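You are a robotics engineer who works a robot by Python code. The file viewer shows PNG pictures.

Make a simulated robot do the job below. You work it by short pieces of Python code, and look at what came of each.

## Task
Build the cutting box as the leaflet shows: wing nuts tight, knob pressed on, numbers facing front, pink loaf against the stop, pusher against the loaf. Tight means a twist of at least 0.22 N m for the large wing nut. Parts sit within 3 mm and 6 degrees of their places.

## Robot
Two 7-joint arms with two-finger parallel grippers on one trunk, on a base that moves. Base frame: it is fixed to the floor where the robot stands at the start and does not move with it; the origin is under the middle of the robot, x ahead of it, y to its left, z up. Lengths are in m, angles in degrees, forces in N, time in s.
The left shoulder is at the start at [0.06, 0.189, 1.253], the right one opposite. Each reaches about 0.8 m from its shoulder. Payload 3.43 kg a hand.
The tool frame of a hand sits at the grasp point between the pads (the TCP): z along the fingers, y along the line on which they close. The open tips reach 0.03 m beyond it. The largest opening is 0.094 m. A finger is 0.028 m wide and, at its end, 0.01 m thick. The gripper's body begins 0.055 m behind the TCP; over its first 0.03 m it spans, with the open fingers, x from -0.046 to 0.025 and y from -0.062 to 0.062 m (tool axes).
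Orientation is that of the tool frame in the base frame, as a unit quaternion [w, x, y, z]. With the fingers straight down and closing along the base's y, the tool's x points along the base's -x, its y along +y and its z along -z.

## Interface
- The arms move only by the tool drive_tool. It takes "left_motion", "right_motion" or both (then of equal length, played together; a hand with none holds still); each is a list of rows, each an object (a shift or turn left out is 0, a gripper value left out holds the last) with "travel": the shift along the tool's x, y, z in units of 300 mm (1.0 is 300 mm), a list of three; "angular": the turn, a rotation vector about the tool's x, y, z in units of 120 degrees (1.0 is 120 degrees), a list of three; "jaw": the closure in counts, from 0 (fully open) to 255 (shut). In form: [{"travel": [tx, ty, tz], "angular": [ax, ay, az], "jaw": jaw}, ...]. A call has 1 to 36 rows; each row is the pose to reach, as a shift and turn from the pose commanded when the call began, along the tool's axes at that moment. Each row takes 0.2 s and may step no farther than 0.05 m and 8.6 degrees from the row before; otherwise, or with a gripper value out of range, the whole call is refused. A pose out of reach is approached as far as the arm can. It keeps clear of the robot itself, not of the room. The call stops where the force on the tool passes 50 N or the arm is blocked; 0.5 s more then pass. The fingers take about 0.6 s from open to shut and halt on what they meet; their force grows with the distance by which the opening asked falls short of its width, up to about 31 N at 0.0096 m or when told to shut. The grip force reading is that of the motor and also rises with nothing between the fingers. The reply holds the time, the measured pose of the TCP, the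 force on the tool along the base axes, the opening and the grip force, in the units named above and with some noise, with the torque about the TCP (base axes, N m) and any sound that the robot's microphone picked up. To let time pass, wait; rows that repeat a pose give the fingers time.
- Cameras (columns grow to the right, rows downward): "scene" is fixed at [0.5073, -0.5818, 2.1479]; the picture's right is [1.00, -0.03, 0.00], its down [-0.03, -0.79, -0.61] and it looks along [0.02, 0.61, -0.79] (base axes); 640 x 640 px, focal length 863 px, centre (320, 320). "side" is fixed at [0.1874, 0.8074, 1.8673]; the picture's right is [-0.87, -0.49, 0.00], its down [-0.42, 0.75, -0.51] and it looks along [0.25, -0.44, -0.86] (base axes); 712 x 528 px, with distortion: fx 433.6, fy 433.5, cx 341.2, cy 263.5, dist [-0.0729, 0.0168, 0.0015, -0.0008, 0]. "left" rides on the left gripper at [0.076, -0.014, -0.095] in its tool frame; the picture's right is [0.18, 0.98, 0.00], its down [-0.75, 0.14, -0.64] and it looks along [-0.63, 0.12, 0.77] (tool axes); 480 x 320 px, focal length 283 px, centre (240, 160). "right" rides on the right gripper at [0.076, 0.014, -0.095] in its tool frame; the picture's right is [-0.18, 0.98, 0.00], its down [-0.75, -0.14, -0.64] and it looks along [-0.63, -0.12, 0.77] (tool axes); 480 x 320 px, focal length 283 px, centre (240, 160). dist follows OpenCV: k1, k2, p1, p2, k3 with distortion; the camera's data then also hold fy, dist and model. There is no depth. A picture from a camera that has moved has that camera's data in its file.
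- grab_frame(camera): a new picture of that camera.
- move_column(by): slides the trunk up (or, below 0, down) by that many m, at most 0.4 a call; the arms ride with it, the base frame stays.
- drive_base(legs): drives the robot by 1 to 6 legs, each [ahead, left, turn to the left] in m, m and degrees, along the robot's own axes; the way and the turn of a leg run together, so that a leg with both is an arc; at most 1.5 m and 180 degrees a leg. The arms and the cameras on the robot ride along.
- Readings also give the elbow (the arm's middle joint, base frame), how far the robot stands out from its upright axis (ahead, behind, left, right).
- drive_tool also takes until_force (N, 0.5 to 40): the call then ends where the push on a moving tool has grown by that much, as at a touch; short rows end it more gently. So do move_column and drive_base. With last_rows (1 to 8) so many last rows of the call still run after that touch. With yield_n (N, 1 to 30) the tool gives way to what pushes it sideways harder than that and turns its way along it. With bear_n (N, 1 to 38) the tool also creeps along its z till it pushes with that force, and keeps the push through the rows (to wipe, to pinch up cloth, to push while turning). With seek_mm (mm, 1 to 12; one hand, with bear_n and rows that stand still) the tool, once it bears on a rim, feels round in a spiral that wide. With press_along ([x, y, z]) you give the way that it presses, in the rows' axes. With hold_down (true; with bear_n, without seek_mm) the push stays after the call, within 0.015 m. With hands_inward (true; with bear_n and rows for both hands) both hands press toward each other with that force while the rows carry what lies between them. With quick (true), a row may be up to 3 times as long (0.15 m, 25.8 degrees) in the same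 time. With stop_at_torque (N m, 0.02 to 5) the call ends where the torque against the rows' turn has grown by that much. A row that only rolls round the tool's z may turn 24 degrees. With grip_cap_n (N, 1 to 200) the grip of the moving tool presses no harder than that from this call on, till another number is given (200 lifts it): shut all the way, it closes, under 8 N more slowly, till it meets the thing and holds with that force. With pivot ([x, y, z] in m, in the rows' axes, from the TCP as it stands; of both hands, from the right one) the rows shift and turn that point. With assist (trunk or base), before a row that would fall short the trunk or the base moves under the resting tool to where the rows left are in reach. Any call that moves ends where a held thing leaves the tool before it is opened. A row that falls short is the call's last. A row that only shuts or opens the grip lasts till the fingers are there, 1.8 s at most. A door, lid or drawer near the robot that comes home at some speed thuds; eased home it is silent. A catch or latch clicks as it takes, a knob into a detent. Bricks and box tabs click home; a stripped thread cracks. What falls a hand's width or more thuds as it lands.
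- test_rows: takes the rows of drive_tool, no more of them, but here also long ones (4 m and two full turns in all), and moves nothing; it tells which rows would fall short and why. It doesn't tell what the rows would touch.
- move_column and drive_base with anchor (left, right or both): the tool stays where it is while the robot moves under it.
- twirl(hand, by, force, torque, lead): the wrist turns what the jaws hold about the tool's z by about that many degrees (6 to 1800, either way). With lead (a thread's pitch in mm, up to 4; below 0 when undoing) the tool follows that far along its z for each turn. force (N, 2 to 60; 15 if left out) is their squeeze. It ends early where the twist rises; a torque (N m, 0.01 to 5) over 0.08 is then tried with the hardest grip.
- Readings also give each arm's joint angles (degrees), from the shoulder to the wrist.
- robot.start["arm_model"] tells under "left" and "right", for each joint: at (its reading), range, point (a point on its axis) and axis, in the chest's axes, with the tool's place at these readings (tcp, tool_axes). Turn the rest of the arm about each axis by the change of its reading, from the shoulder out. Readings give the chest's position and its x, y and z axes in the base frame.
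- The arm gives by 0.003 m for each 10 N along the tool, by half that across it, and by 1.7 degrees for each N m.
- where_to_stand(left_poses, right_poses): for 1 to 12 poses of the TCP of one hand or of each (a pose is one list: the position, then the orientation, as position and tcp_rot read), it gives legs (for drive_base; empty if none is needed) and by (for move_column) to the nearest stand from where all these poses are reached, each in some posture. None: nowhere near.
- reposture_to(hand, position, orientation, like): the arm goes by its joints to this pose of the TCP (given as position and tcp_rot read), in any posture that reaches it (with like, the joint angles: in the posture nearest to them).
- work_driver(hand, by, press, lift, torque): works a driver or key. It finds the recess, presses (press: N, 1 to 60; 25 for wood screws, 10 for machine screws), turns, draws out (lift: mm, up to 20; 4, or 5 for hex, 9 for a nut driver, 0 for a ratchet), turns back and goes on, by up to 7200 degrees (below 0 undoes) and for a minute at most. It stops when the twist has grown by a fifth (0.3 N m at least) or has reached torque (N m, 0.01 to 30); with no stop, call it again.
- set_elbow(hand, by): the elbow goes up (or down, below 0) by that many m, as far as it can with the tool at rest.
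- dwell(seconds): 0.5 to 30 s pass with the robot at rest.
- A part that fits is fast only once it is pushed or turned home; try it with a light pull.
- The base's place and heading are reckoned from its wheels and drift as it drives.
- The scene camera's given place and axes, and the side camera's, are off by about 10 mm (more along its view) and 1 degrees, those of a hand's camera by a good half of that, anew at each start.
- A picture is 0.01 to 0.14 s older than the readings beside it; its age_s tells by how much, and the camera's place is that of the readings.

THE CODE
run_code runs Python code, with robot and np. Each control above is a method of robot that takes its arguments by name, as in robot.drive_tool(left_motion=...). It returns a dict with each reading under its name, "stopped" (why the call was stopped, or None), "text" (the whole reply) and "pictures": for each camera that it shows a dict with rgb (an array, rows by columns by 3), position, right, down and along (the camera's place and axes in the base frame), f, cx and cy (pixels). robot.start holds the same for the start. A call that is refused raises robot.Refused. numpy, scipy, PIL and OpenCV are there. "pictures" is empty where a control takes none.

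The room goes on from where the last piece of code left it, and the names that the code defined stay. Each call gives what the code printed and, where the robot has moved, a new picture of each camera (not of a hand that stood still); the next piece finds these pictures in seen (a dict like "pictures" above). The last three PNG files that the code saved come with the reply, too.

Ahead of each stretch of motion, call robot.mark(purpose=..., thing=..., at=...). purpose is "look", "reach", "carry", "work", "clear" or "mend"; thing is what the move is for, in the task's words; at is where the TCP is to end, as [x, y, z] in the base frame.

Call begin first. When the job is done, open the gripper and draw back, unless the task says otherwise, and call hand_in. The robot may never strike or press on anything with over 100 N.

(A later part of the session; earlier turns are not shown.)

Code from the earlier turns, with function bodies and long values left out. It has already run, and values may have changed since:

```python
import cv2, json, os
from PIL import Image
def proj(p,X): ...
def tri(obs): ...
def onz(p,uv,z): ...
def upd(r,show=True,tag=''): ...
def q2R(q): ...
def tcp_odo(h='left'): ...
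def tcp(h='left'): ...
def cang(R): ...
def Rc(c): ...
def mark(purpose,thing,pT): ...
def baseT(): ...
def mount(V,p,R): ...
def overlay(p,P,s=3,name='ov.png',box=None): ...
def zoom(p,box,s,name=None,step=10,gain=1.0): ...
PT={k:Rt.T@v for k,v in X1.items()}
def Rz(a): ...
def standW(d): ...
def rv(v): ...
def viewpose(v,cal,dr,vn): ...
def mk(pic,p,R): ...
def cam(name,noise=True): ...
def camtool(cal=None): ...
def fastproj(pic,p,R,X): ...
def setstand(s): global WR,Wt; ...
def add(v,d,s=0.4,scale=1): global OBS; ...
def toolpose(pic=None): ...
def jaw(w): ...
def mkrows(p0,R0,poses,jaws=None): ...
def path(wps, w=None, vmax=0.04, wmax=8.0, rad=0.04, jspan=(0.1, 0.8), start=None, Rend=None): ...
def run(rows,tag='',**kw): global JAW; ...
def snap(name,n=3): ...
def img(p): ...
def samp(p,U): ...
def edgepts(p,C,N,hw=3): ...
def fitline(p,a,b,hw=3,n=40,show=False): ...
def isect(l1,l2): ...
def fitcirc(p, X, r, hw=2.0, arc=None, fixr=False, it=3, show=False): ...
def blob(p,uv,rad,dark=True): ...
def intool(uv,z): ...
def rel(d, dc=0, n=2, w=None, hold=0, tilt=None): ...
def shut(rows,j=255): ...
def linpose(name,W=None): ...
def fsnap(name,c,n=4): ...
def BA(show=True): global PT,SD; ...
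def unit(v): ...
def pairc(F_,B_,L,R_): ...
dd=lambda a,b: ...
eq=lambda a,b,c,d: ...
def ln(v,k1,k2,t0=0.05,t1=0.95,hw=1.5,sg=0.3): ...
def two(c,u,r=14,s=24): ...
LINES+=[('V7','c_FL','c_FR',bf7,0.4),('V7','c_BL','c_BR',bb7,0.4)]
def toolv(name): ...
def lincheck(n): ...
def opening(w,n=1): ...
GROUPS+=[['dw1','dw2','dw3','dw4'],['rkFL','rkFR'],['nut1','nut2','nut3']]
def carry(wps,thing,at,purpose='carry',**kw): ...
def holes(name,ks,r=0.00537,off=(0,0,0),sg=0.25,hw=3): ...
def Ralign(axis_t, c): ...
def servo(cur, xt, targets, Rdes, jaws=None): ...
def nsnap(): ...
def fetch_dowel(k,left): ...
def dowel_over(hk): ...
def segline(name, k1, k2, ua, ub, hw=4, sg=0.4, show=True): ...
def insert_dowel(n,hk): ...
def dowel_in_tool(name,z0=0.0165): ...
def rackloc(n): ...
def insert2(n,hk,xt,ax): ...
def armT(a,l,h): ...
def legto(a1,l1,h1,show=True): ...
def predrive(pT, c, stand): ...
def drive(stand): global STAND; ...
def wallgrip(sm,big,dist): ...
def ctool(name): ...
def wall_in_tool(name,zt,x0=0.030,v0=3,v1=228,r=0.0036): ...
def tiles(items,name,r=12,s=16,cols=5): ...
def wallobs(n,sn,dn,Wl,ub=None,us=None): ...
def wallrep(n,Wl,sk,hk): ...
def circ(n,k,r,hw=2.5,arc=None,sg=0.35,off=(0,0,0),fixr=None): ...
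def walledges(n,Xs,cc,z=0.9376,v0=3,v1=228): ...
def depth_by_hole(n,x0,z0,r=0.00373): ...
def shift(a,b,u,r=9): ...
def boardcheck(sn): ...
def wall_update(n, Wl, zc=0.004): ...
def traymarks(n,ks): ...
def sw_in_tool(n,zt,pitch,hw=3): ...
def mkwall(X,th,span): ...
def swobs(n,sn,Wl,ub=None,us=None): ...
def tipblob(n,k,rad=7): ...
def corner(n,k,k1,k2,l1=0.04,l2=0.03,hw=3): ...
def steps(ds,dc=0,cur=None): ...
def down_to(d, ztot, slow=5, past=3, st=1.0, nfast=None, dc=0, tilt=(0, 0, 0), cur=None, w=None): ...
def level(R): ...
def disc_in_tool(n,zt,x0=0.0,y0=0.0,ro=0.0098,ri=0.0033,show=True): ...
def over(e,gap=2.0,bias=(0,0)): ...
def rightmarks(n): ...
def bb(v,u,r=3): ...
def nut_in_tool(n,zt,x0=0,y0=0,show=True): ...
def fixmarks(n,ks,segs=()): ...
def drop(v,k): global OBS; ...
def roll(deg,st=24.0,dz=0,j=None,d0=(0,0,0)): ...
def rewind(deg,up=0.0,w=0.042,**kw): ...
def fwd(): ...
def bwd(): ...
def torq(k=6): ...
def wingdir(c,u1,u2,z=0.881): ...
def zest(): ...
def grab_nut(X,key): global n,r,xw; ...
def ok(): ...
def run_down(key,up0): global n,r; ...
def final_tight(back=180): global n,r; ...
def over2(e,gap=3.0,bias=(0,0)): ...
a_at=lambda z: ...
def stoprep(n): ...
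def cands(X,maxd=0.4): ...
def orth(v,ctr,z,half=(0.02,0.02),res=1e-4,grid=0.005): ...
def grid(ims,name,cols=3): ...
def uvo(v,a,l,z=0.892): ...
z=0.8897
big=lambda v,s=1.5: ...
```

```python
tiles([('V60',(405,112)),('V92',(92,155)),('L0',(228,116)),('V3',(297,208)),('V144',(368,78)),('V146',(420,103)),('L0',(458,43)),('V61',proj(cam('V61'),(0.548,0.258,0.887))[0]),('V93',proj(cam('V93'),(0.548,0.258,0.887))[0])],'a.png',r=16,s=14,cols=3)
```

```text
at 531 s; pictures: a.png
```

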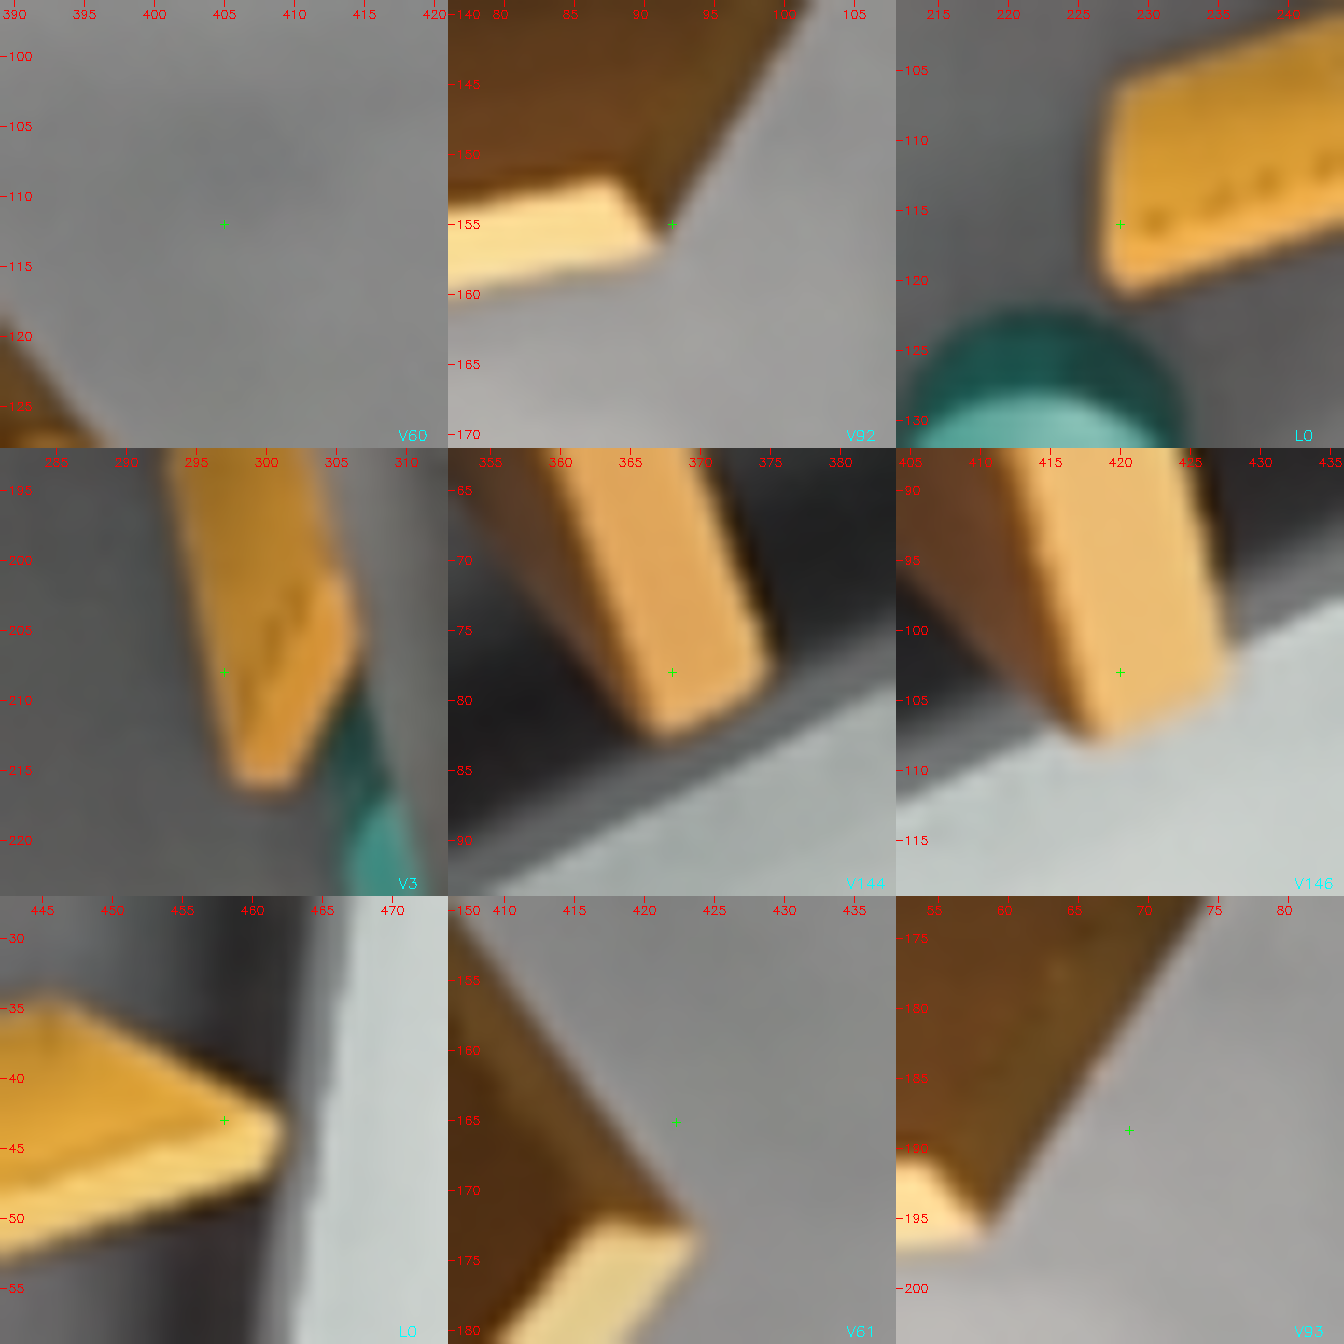

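```python
T=lambda d:tri([(cam(k),u) for k,u in d.items()])
print('R top front',T({'V92':(91.6,157.2),'V61':(424.2,172.9),'V93':(58.6,196.6),'V3':(297.6,216.3),'L0':(226.7,118.5)}))
print('R top back',T({'V92':(88,151.6),'V61':(416.2,172.0),'V93':(54.1,190.7),'V3':(301.8,216.4),'L0':(228,121.5)}))
print('L top front',T({'V144':(375.8,78.6),'V146':(428.2,104.2),'L0':(462.7,42.8)}))
print('L top back',T({'V144':(366.5,83.6),'V146':(417.4,109),'L0':(461,47)}))
print('bottom R front',onz(cam('L0'),(227.6,106.3),0.8633),'L',onz(cam('L0'),(446,34),0.8633))
S=cam('S165');D=cam('D165')
zoom(S,(130,165,275,280),9,'a.png'); zoom(D,(240,325,365,470),9,'b.png')
tiles([('V60',(385,122)),('V60',(346,67)),('V92',(106,85)),('V61',(367,103))],'c.png',r=50,s=6,cols=2)
```

```text
R top front (array([0.5485, 0.259 , 0.8924]), [np.float64(0.8), np.float64(1.1), np.float64(0.9), np.float64(0.4), np.float64(0.2)])
R top back (array([0.5525, 0.2589, 0.8923]), [np.float64(0.7), np.float64(0.8), np.float64(0.7), np.float64(0.3), np.float64(0.2)])
L top front (array([0.547 , 0.5087, 0.8922]), [np.float64(0.4), np.float64(0.5), np.float64(0.4)])
L top back (array([0.5511, 0.5082, 0.8924]), [np.float64(0.4), np.float64(0.2), np.float64(0.2)])
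bottom R front [0.5484 0.259  0.8633] L [0.5472 0.509  0.8633]
at 531 s; pictures: a.png, b.png, c.png
```

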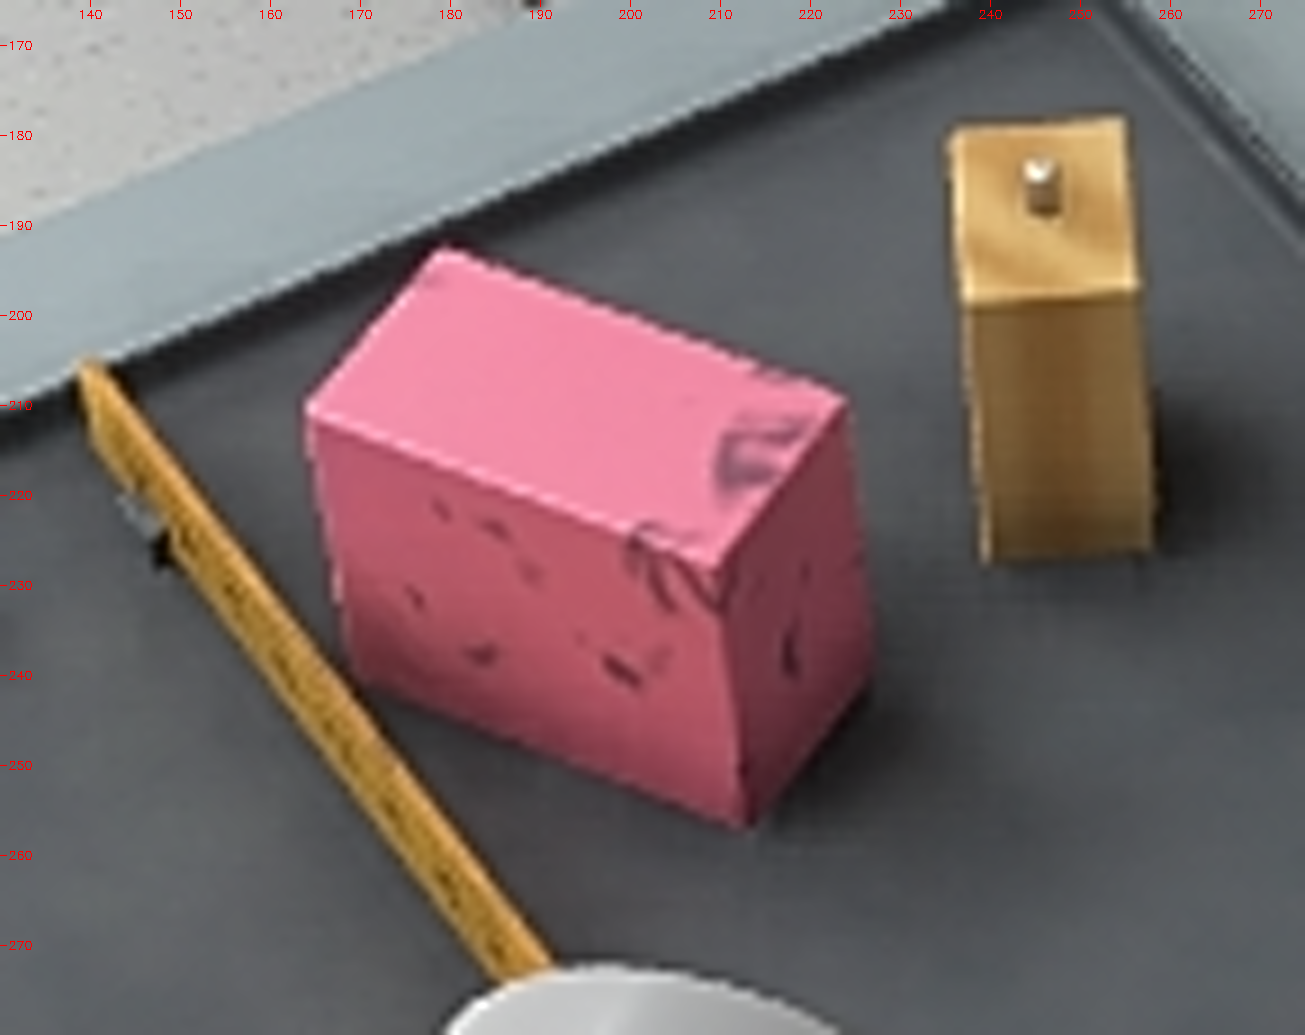

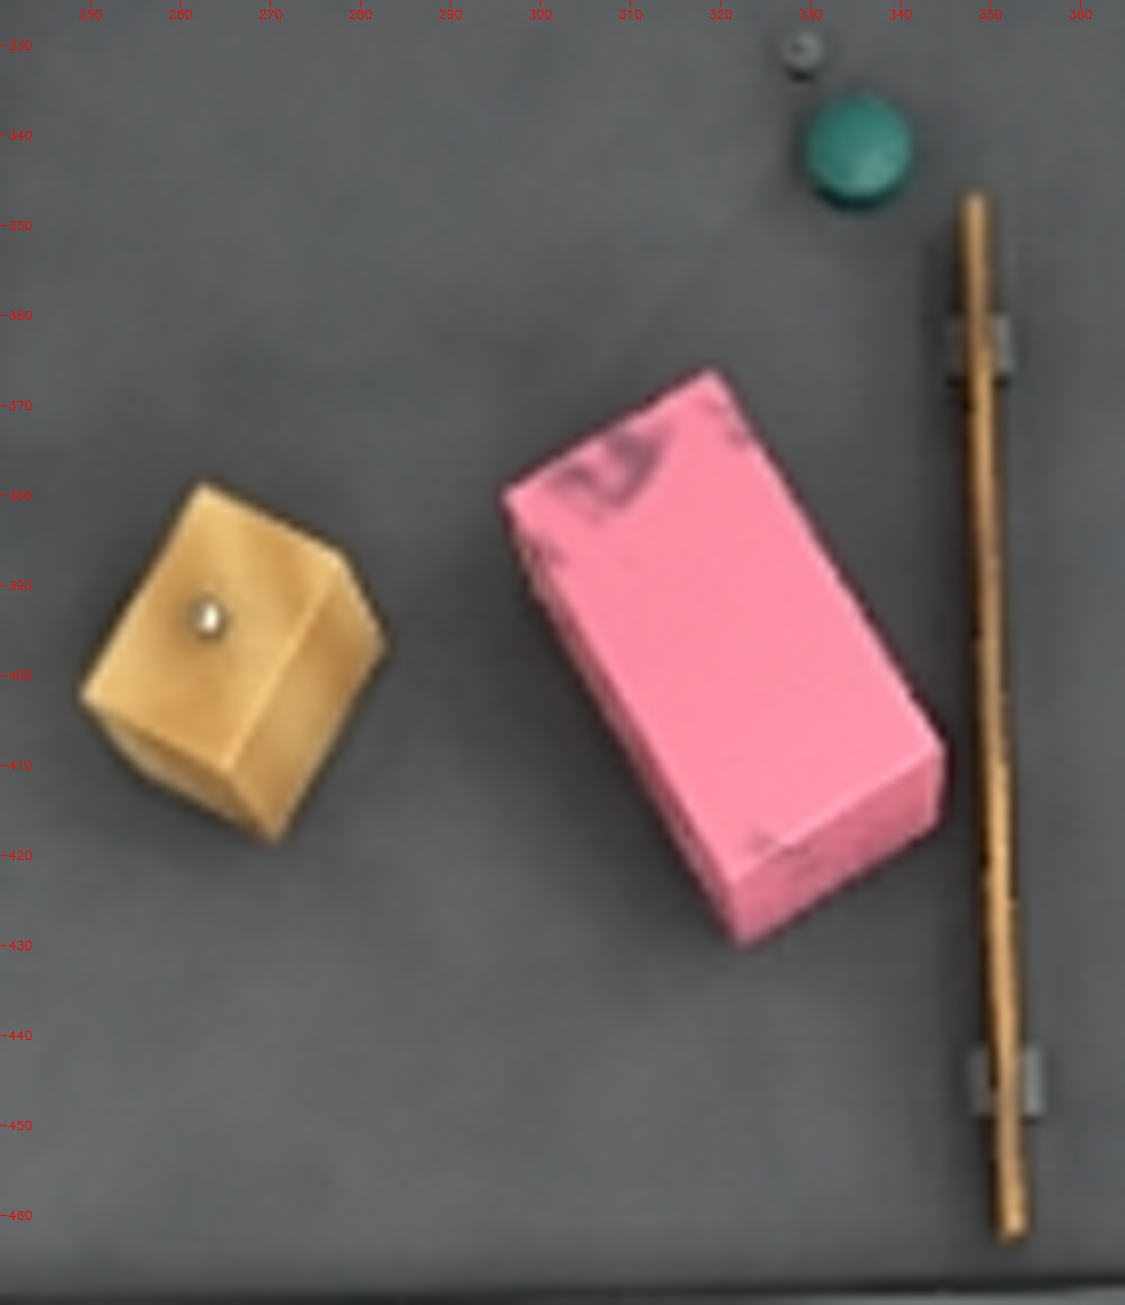

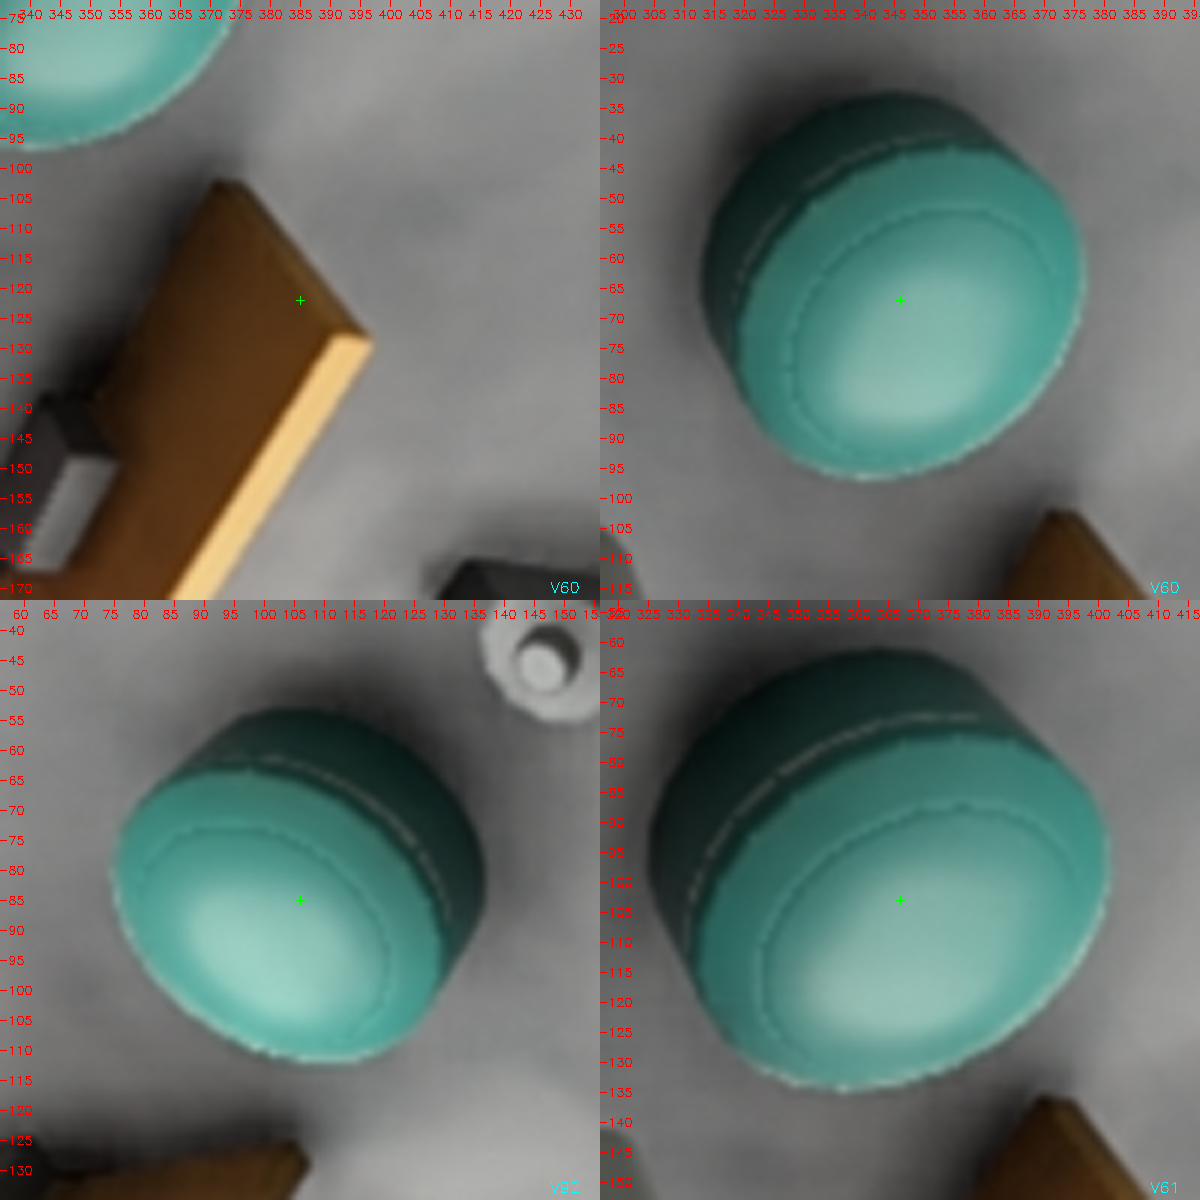

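```python
PP={'p1':{'S165':(235.5,179.3),'D165':(249,402.3)},'p2':{'S165':(255,178),'D165':(264.7,411)},'p3':{'S165':(256.6,197.3),'D165':(277.7,386.7)},'p4':{'S165':(236.9,198.7),'D165':(262.2,378.4)}}
for k,d in PP.items(): print(k,T(d))
alt={'p1':{'S165':(235.5,179.3),'D165':(264.7,411)},'p2':{'S165':(255,178),'D165':(249,402.3)},'p3':{'S165':(256.6,197.3),'D165':(262.2,378.4)},'p4':{'S165':(236.9,198.7),'D165':(277.7,386.7)}}
Q={}
for k,d in alt.items(): Q[k]=T(d); print('alt',k,Q[k])
P4=[Q[k][0] for k in('p1','p2','p3','p4')]
for i in range(4): d=P4[(i+1)%4]-P4[i]; print(np.linalg.norm(d[:2]).round(4),np.degrees(np.arctan2(d[1],d[0])).round(1))
print(np.mean(P4,0),PT['pushpin'])
Lf=[PT['loaf'+k] for k in 'ABCD']; print(Lf)
for i in range(4): d=Lf[(i+1)%4]-Lf[i]; print(np.linalg.norm(d[:2]).round(4),np.degrees(np.arctan2(d[1],d[0])).round(1))
# knob: shoulder rim
for z in (0.876,0.878,0.880,0.882):
    print(z,[np.r_[fitcirc(cam(v),(0.580,0.239,z),0.014,hw=4)[1][:2],fitcirc(cam(v),(0.580,0.239,z),0.014,hw=4)[2]].round(4) for v in('V60','V92')])
grid([orth(v,(0.58,0.239),z) for v in['V60','V92'] for z in (0.8633,0.876,0.880,0.884)],'a.png',cols=4)
zoom(S,(375,310,640,510),5,'b.png',step=20)
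```

```text
p1 (array([0.7408, 0.4034, 0.9592]), [np.float64(18.2), np.float64(18.2)])
p2 (array([0.7472, 0.4061, 0.9387]), [np.float64(18.8), np.float64(18.8)])
p3 (array([0.7217, 0.3559, 0.9391]), [np.float64(18.2), np.float64(18.2)])
p4 (array([0.7164, 0.3542, 0.9583]), [np.float64(18.9), np.float64(18.9)])
alt p1 (array([0.7271, 0.4141, 0.9479]), [np.float64(0.2), np.float64(0.2)])
alt p2 (array([0.7616, 0.3958, 0.9481]), [np.float64(0.4), np.float64(0.4)])
alt p3 (array([0.7366, 0.346 , 0.948 ]), [np.float64(0.3), np.float64(0.3)])
alt p4 (array([0.7022, 0.3643, 0.9475]), [np.float64(0.8), np.float64(0.8)])
0.039 -27.9
0.0557 -116.7
0.0389 152.0
0.0557 63.4
[0.7319 0.3801 0.9479] [0.7312 0.3793 0.9596]
[array([0.6647, 0.3515, 0.9486]), array([0.6168, 0.3214, 0.9488]), array([0.5642, 0.4115, 0.9492]), array([0.6113, 0.4365, 0.9517])]
0.0565 -147.8
0.1044 120.3
0.0533 27.9
0.1004 -57.8
0.876 [array([0.5786, 0.2407, 0.0141]), array([0.5787, 0.2416, 0.0142])]
0.878 [array([0.5796, 0.24  , 0.0139]), array([0.5795, 0.2404, 0.014 ])]
0.88 [array([0.5805, 0.2394, 0.0137]), array([0.5802, 0.2392, 0.0138])]
0.882 [array([0.5815, 0.2387, 0.0135]), array([0.5809, 0.238 , 0.0136])]
at 531 s; pictures: a.png, b.png
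```

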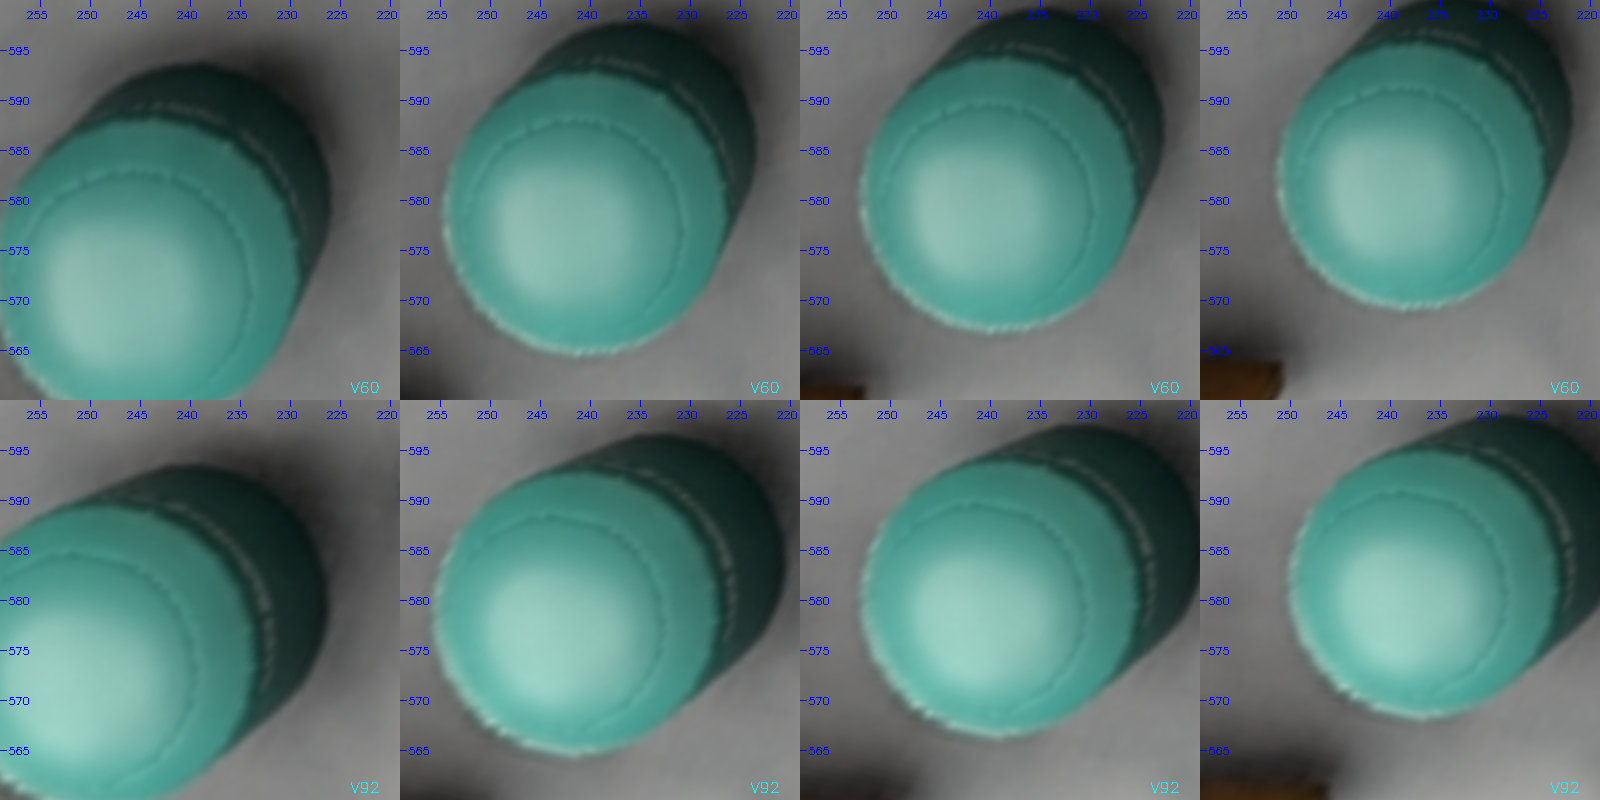

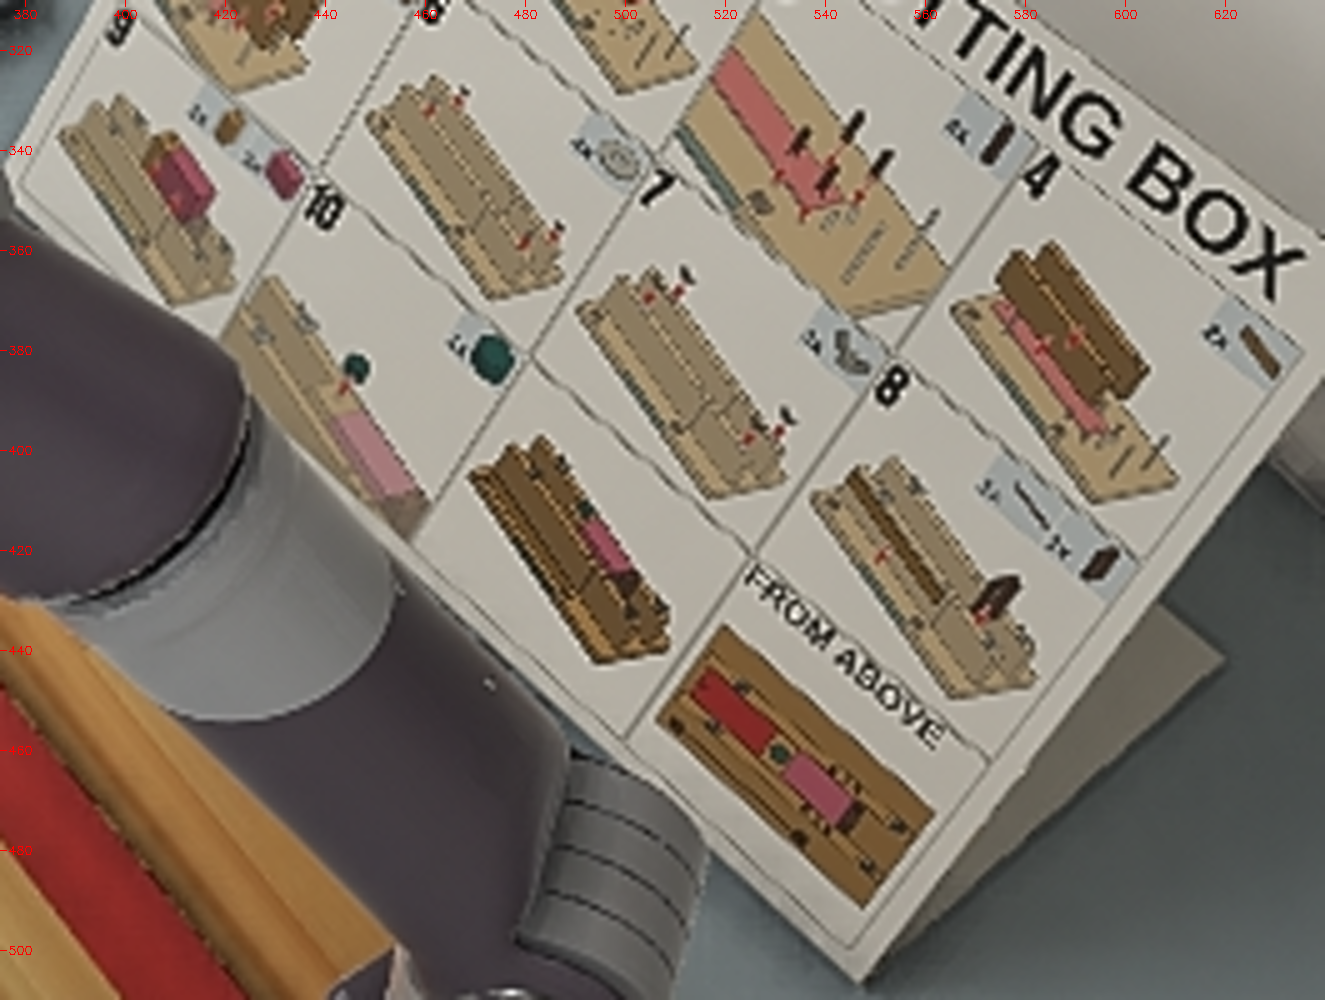

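```python
SD_=np.array([0.098,0.042,-72])
def testseq(ps,stand=None):
    p0,R0=toolpose(); poses=[]
    for q in ps:
        w=predrive(q[:3],q[3],stand) if stand is not None else q
        poses.append((np.array(w[:3]),Rc(w[3])))
    return robot.test_rows(left_motion=mkrows(p0,R0,poses))['text']
print(testseq([(0.55,-0.3,1.05,200),(0.55,0.0,1.05,240),(0.55,0.287,0.965,270),(0.55,0.287,0.911,270),(0.5,0.0,1.0,270),(0.5184,-0.407,0.96,270),(0.5184,-0.407,0.93,270)],SD_))
print(testseq([(0.55,-0.3,1.05,200),(0.55,0.0,1.05,240),(0.614,0.38,1.02,301),(0.614,0.38,0.967,301),(0.6,0.0,1.1,270),(0.6,-0.385,1.095,270),(0.6,-0.385,0.99,270),(0.6,-0.415,0.99,270),(0.6,-0.41,1.03,270)],SD_))
print(testseq([(0.55,-0.3,1.05,200),(0.55,0.0,1.05,240),(0.72,0.36,1.02,332),(0.732,0.38,1.01,332),(0.732,0.38,0.967,332),(0.6,0.0,1.1,270),(0.6,-0.33,1.095,270)],SD_))
```

```text
every row is in reach
every row is in reach
every row is in reach
at 531 s; pictures: scene, side
```

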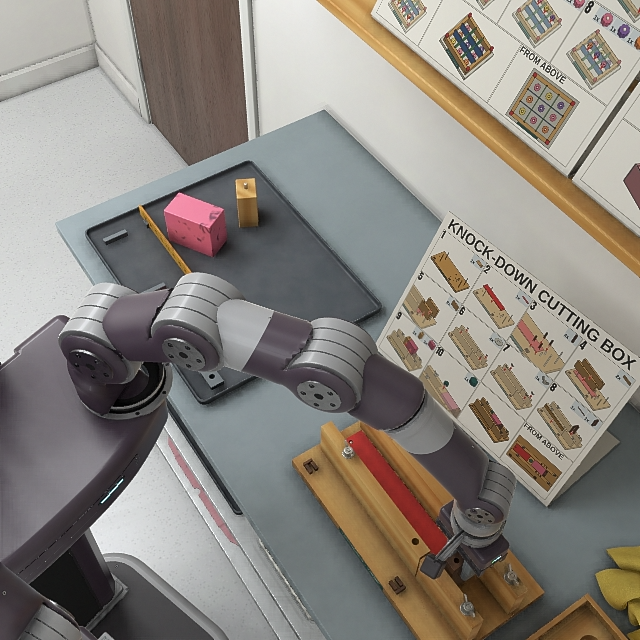

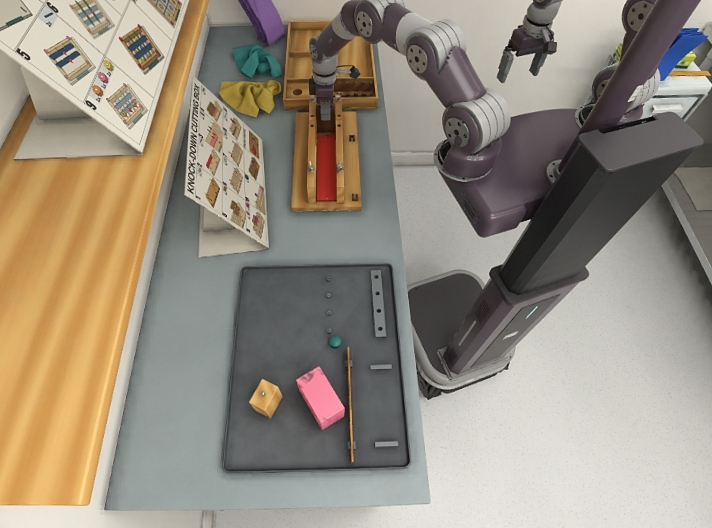

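```python
mark('clear','stop',(0.599,-0.471,1.04))
run(opening(0.036),'open')
pre=predrive((0.5505,0.290,0.968),270.3,SD_); print(pre)
carry([(0.599,-0.471,1.052,None),(0.575,-0.13,1.045,225),pre],'ruler',(0.5505,0.29,0.968),purpose='reach',w=0.026,rad=0.035,jspan=(0.3,0.8))
```

```text
open | t 531.5 stop: None | T [ 0.5989 -0.4692  0.9737] c 179.97 tilt [ 0.58 -0.03] F [-0.4  0.   0.5] M [0.   0.02 0.  ] w 0.0356 g 0.0 j7 53.4
    cam-derived [ 0.5988 -0.472   0.9726] c 179.84 tilt [ 0.55 -0.2 ] rows 1
(np.float64(0.5472322608649572), np.float64(0.18694154048238137), 0.968, np.float64(270.61231500744753))
reach ruler | t 536.7 stop: None | T [0.5488 0.1891 0.9688] c 270.50 tilt [ 0.06 -0.1 ] F [-0.2  0.2  0. ] M [ 0.02 -0.   -0.02] w 0.0259 g 0.0 j7 45.3
    cam-derived [0.5474 0.1884 0.9655] c 270.58 tilt [ 0.   -0.16] rows 21
at 537 s; pictures: scene, left, side
```

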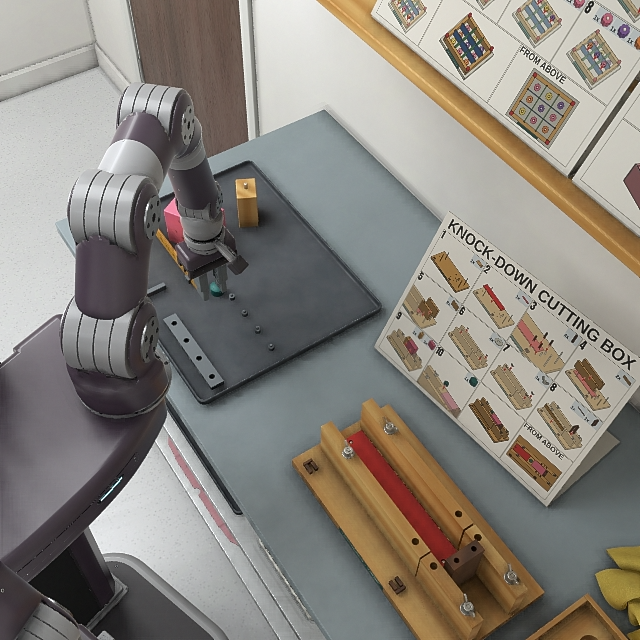

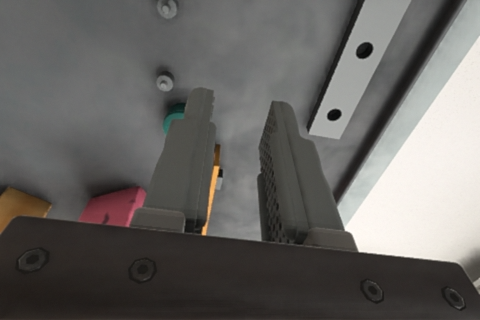

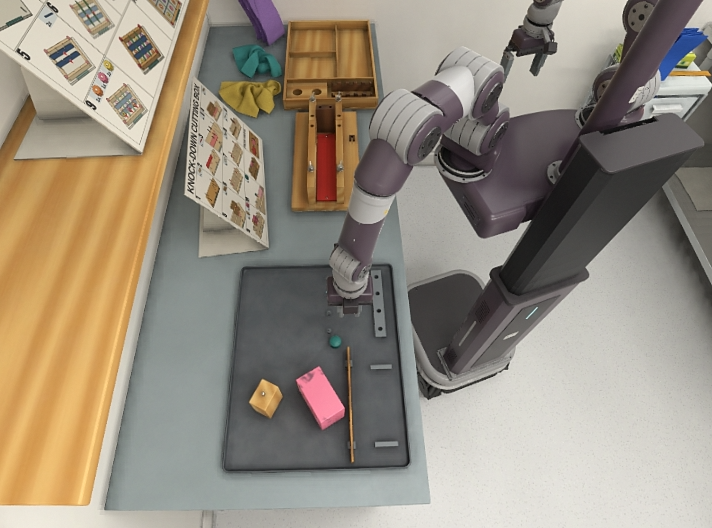

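```python
fsnap('S166','scene',8); n0=nsnap()
mark('reach','ruler',(0.5505,0.29,0.968))
drive(SD_)
n=nsnap(); fsnap('D167','side',8); fsnap('S167','scene',8); print(n0,n,toolv(n)[0])
c=cam(n); im=big(n,2.5)
for X in [(0.5485,0.259,0.8924),(0.5525,0.259,0.8924),(0.5485,0.259,0.8633),(0.5802,0.2394,0.8795)]+[PT['loaf'+k] for k in 'ABCD']:
    u=proj(c,X)[0]*2.5; cv2.drawMarker(im,(int(u[0]),int(u[1])),(255,0,0),0,9,1)
Image.fromarray(im).save('a.png')
zoom(cam('S166'),(400,490,540,630),7,'b.png')
```

```text
drive | t 538.5 stop: None | T [0.5529 0.2914 0.967 ] c 270.09 tilt [ 0.17 -0.3 ] F [-0.8  0.8 -0.7] M [-0.04 -0.03 -0.01] w 0.0259 g 0.2 j7 45.2
base [  0.096    0.0412 -72.1877]
V166 V167 [0.5534 0.2902 0.9663]
at 539 s; pictures: scene, right, left, side, a.png, b.png
```

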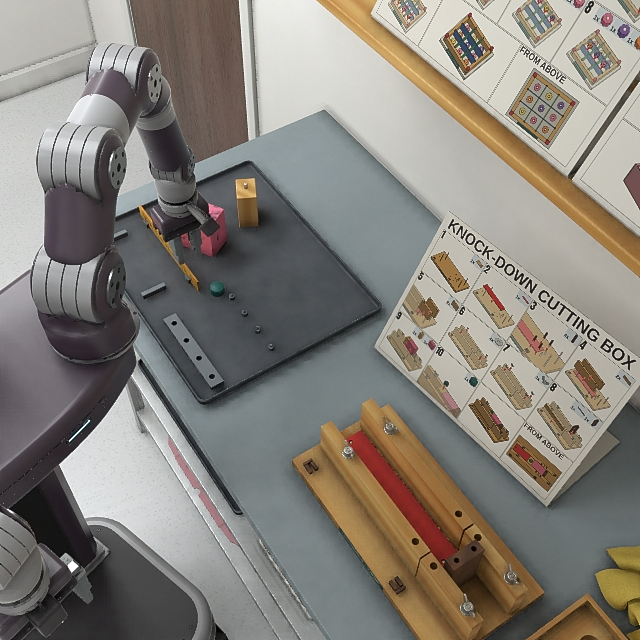

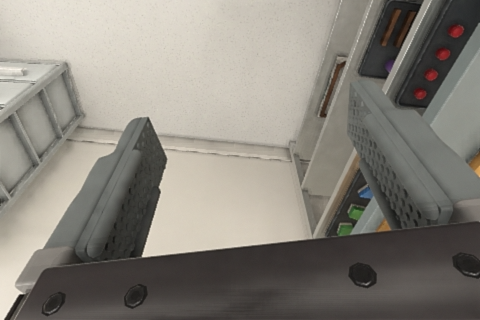

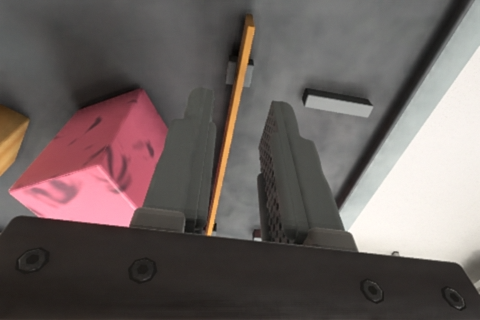

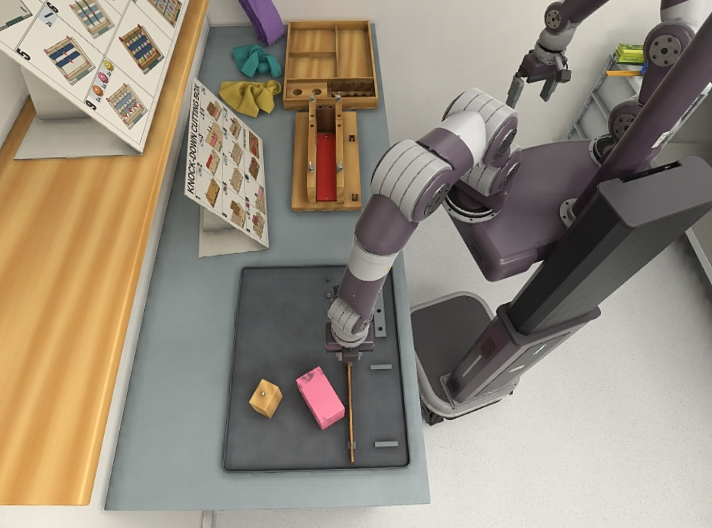

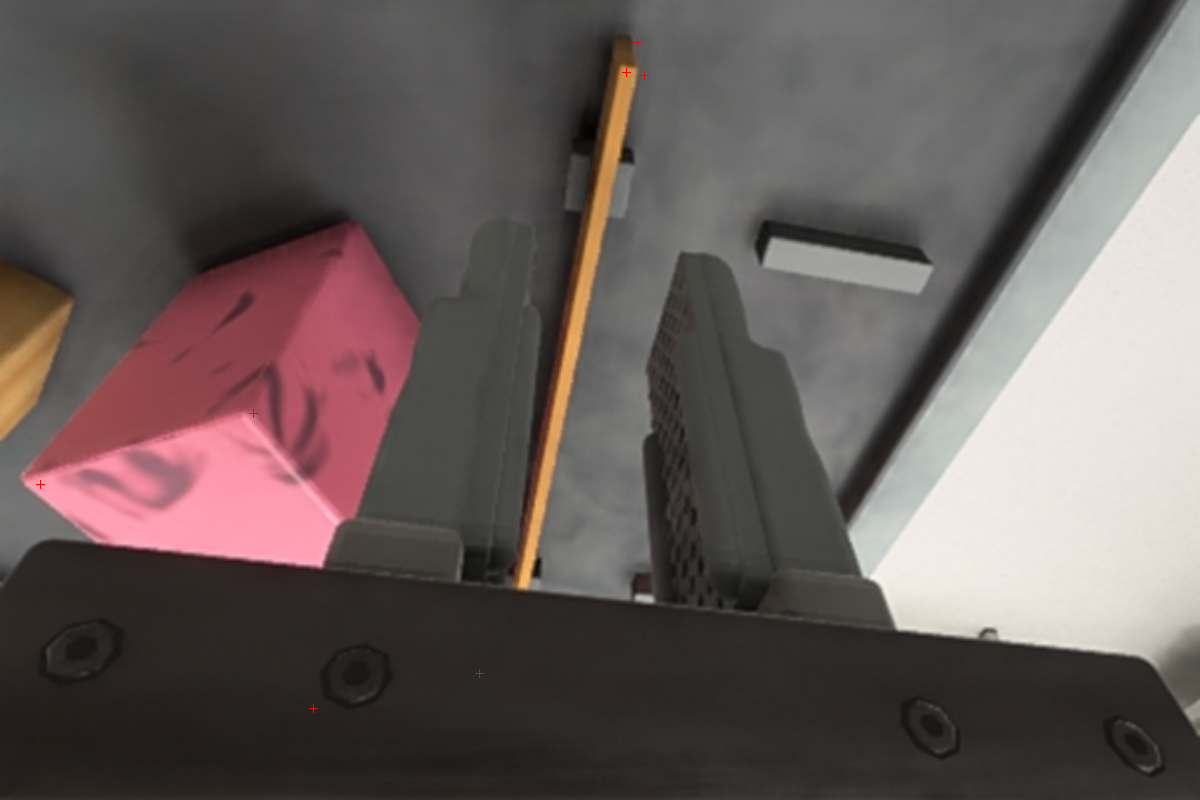

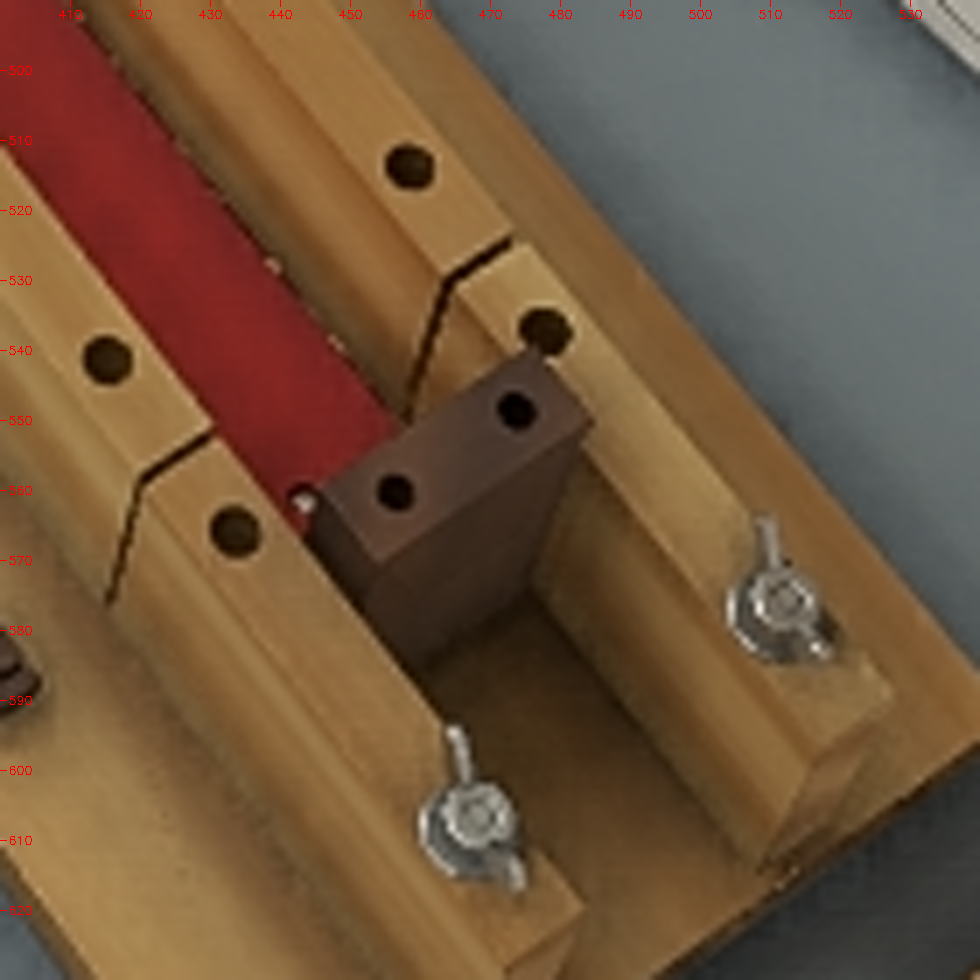

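```python
print(PT['pinRt'],PT['pinLt'])
PT['rRF']=np.array([0.5485,0.259,0.8924]);PT['rRB']=np.array([0.5525,0.259,0.8924]);PT['rLF']=np.array([0.547,0.5087,0.8924]);PT['rLB']=np.array([0.5511,0.5085,0.8924])
add('V92',{'rRF':(91.6,157.2),'rRB':(88,151.6)},0.5); add('V60',{'rRF':(397.6,128.4),'rRB':(390.6,127.4)},0.5); add('V3',{'rRF':(297.6,216.3),'rRB':(301.8,216.4)},0.6)
add('L0',{'rRF':(226.7,118.5),'rRB':(228,121.5),'rLF':(462.7,42.8),'rLB':(461,47)},0.7); add('V144',{'rLF':(375.8,78.6),'rLB':(366.5,83.6)},0.5)
GROUPS.append(['rRF','rRB','rLF','rLB'])
tiles([(n,(250,24)),(n,(208,228)),(n,(12,192)),(n,(97,165)),(n,(140,90)),(n,(28,120))],'a.png',r=14,s=16,cols=3)
traymarks(n0,['rdw3','rdw4'] if 0 else [])
print({k:proj(cam(n0),PT[k])[0].round(1) for k in PT if k.startswith('rdw') or k in('g1','g2','g3')})
```

```text
[ 0.5999 -0.4393  0.8875] [ 0.6002 -0.1897  0.8879]
{'g1': array([164.8,  83.8]), 'g2': array([166.7,   8.4]), 'g3': array([170. , -99.7]), 'rdw4': array([ 471.4, -173. ]), 'rdw3': array([407.5, -37.9]), 'rdw2': array([364.5,  52.1]), 'rdw1': array([334.4, 116.5])}
at 539 s; pictures: a.png
```

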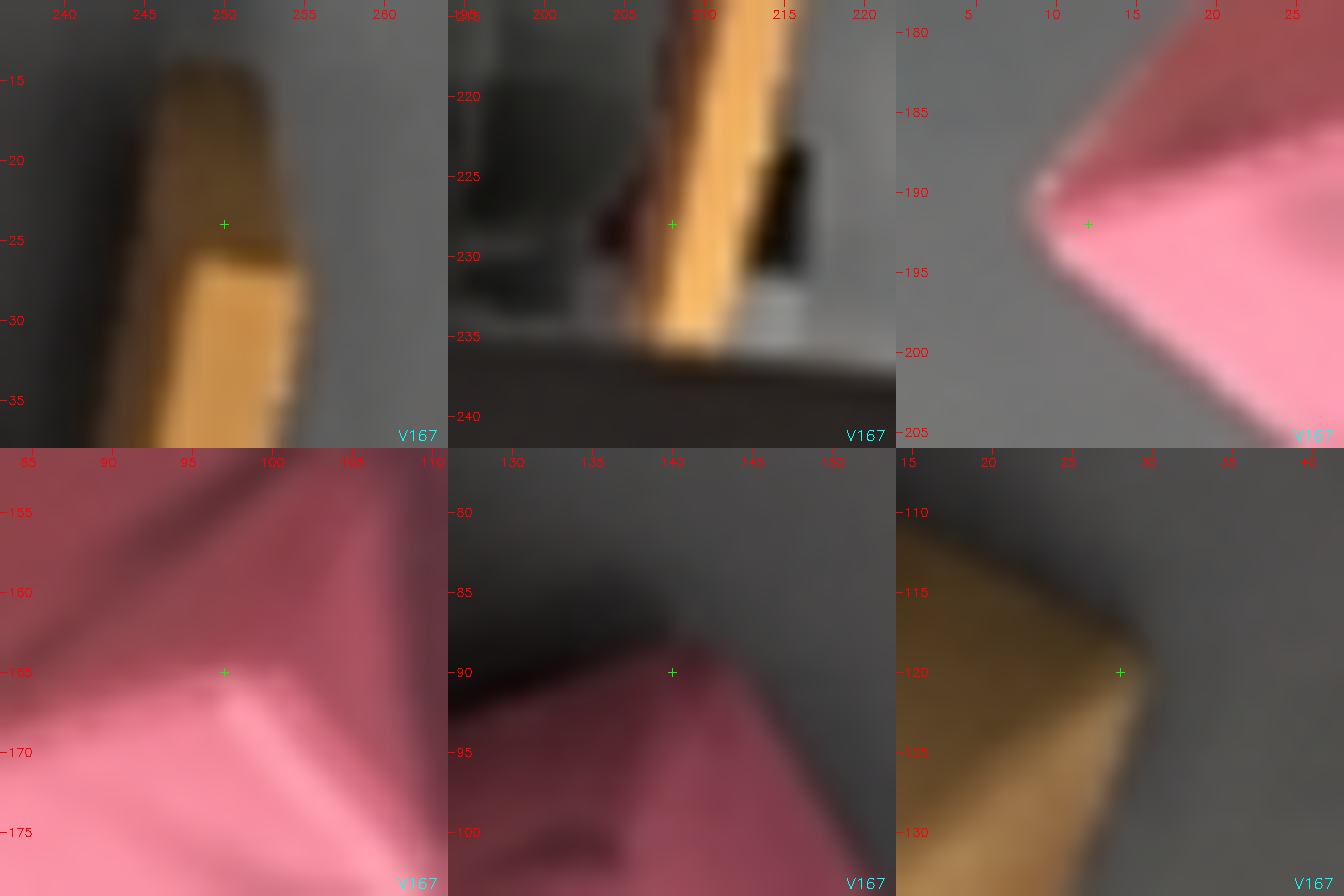

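```python
add(n,{'rRF':(255.2,26.8),'rRB':(248,26.1)},0.4)
lf=fitline(cam(n),(254.5,31),(214,220),2.0,show=True); lb=fitline(cam(n),(247.2,30),(209.8,220),2.0,show=True)
LINES.append((n,'rRF','rLF',lf,0.3)); LINES.append((n,'rRB','rLB',lb,0.3))
traymarks(n0,['rdw1','rdw2'])
BA()
for k in('rRF','rRB','rLF','rLB'): print(k,PT[k])
p,R=toolv(n); print(p,cang(R),'odo',toolpose()[0],cang(toolpose()[1]))
c=cam(n); E=np.array([(onz(c,a,PT['rRF'][2])+onz(c,b,PT['rRF'][2]))/2 for a,b in zip(lf,lb)]); print(E, (E-p)@R)
d=E[0]-E[1]; print('ruler heading',np.degrees(np.arctan2(d[1],d[0]))%360)
```

```text
line mad 0.12 g 39.1
line mad 0.05 g 53.3
circ [0.4709 0.2076 0.8736] d 10.15 mm mad 0.08 mm
circ [0.4712 0.1599 0.8734] d 10.40 mm mad 0.05 mm
left [-0.5 -1.   6.3] [ 0.14  0.54 -0.03] +- [0.1 0.3 0.4] [0.04 0.03 0.03] tip [-0.2  0.6 -0.5] 1.0 cam [ 0.0727 -0.0139 -0.0896]
drift {6: array([-0.91, 10.73,  1.71]), 7: array([-2.42, 11.62,  1.82])}
V166 [-0.12  0.47  0.44] [ 0.031  0.013 -0.002]
V167 [-0.01  0.01  0.01] [0.001 0.001 0.001]
  bad L0 [('nut2', array([-1.4,  0.7]))]
  bad V1 [('c_FL', array([-1.3, -0.1])), ('h_FL', array([1.3, 0.5]))]
  bad V92 [('rdw2', array([0.5, 2.3]))]
  bad V162 [('sBRt', array([-0.1,  1. ]))]
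rRF [0.5482 0.2587 0.8927]
rRB [0.5521 0.2589 0.8926]
rLF [0.5469 0.5084 0.8926]
rLB [0.5512 0.5084 0.8926]
[0.5514 0.2914 0.9663] 270.13023304207707 odo [0.5514 0.2914 0.9663] 270.1297042903234
[[0.5501 0.2609 0.8927]
 [0.5494 0.4264 0.8927]] [[ 0.0304  0.0014  0.0737]
 [-0.1351  0.0018  0.0734]]
ruler heading 270.2441951755877
at 539 s; pictures: none, as the robot has not moved
```

```python
G=(0.5500,0.2865,0.9115)
carry([(0.5500,0.2865,0.935,270.25),G+(270.25,)],'ruler',G,purpose='reach',w=0.018,vmax=0.02,rad=0.01)
n=nsnap(); c=cam(n); print(n); Image.fromarray(big(n,2.5)).save('a.png')
print(proj(c,[PT['rRF'],PT['rRB']]))
```

```text
reach ruler | t 540.2 stop: None | T [0.5491 0.288  0.9143] c 270.33 tilt [-0.02 -0.41] F [-0.4  0.1  0. ] M [ 0.   -0.01  0.  ] w 0.0189 g 0.1 j7 45.8
    cam-derived [0.5482 0.286  0.9124] c 270.25 tilt [-0.13 -0.26] rows 6
V168
[[250.6582  76.4632]
 [241.1917  75.1883]]
at 540 s; pictures: scene, left, side, a.png
```

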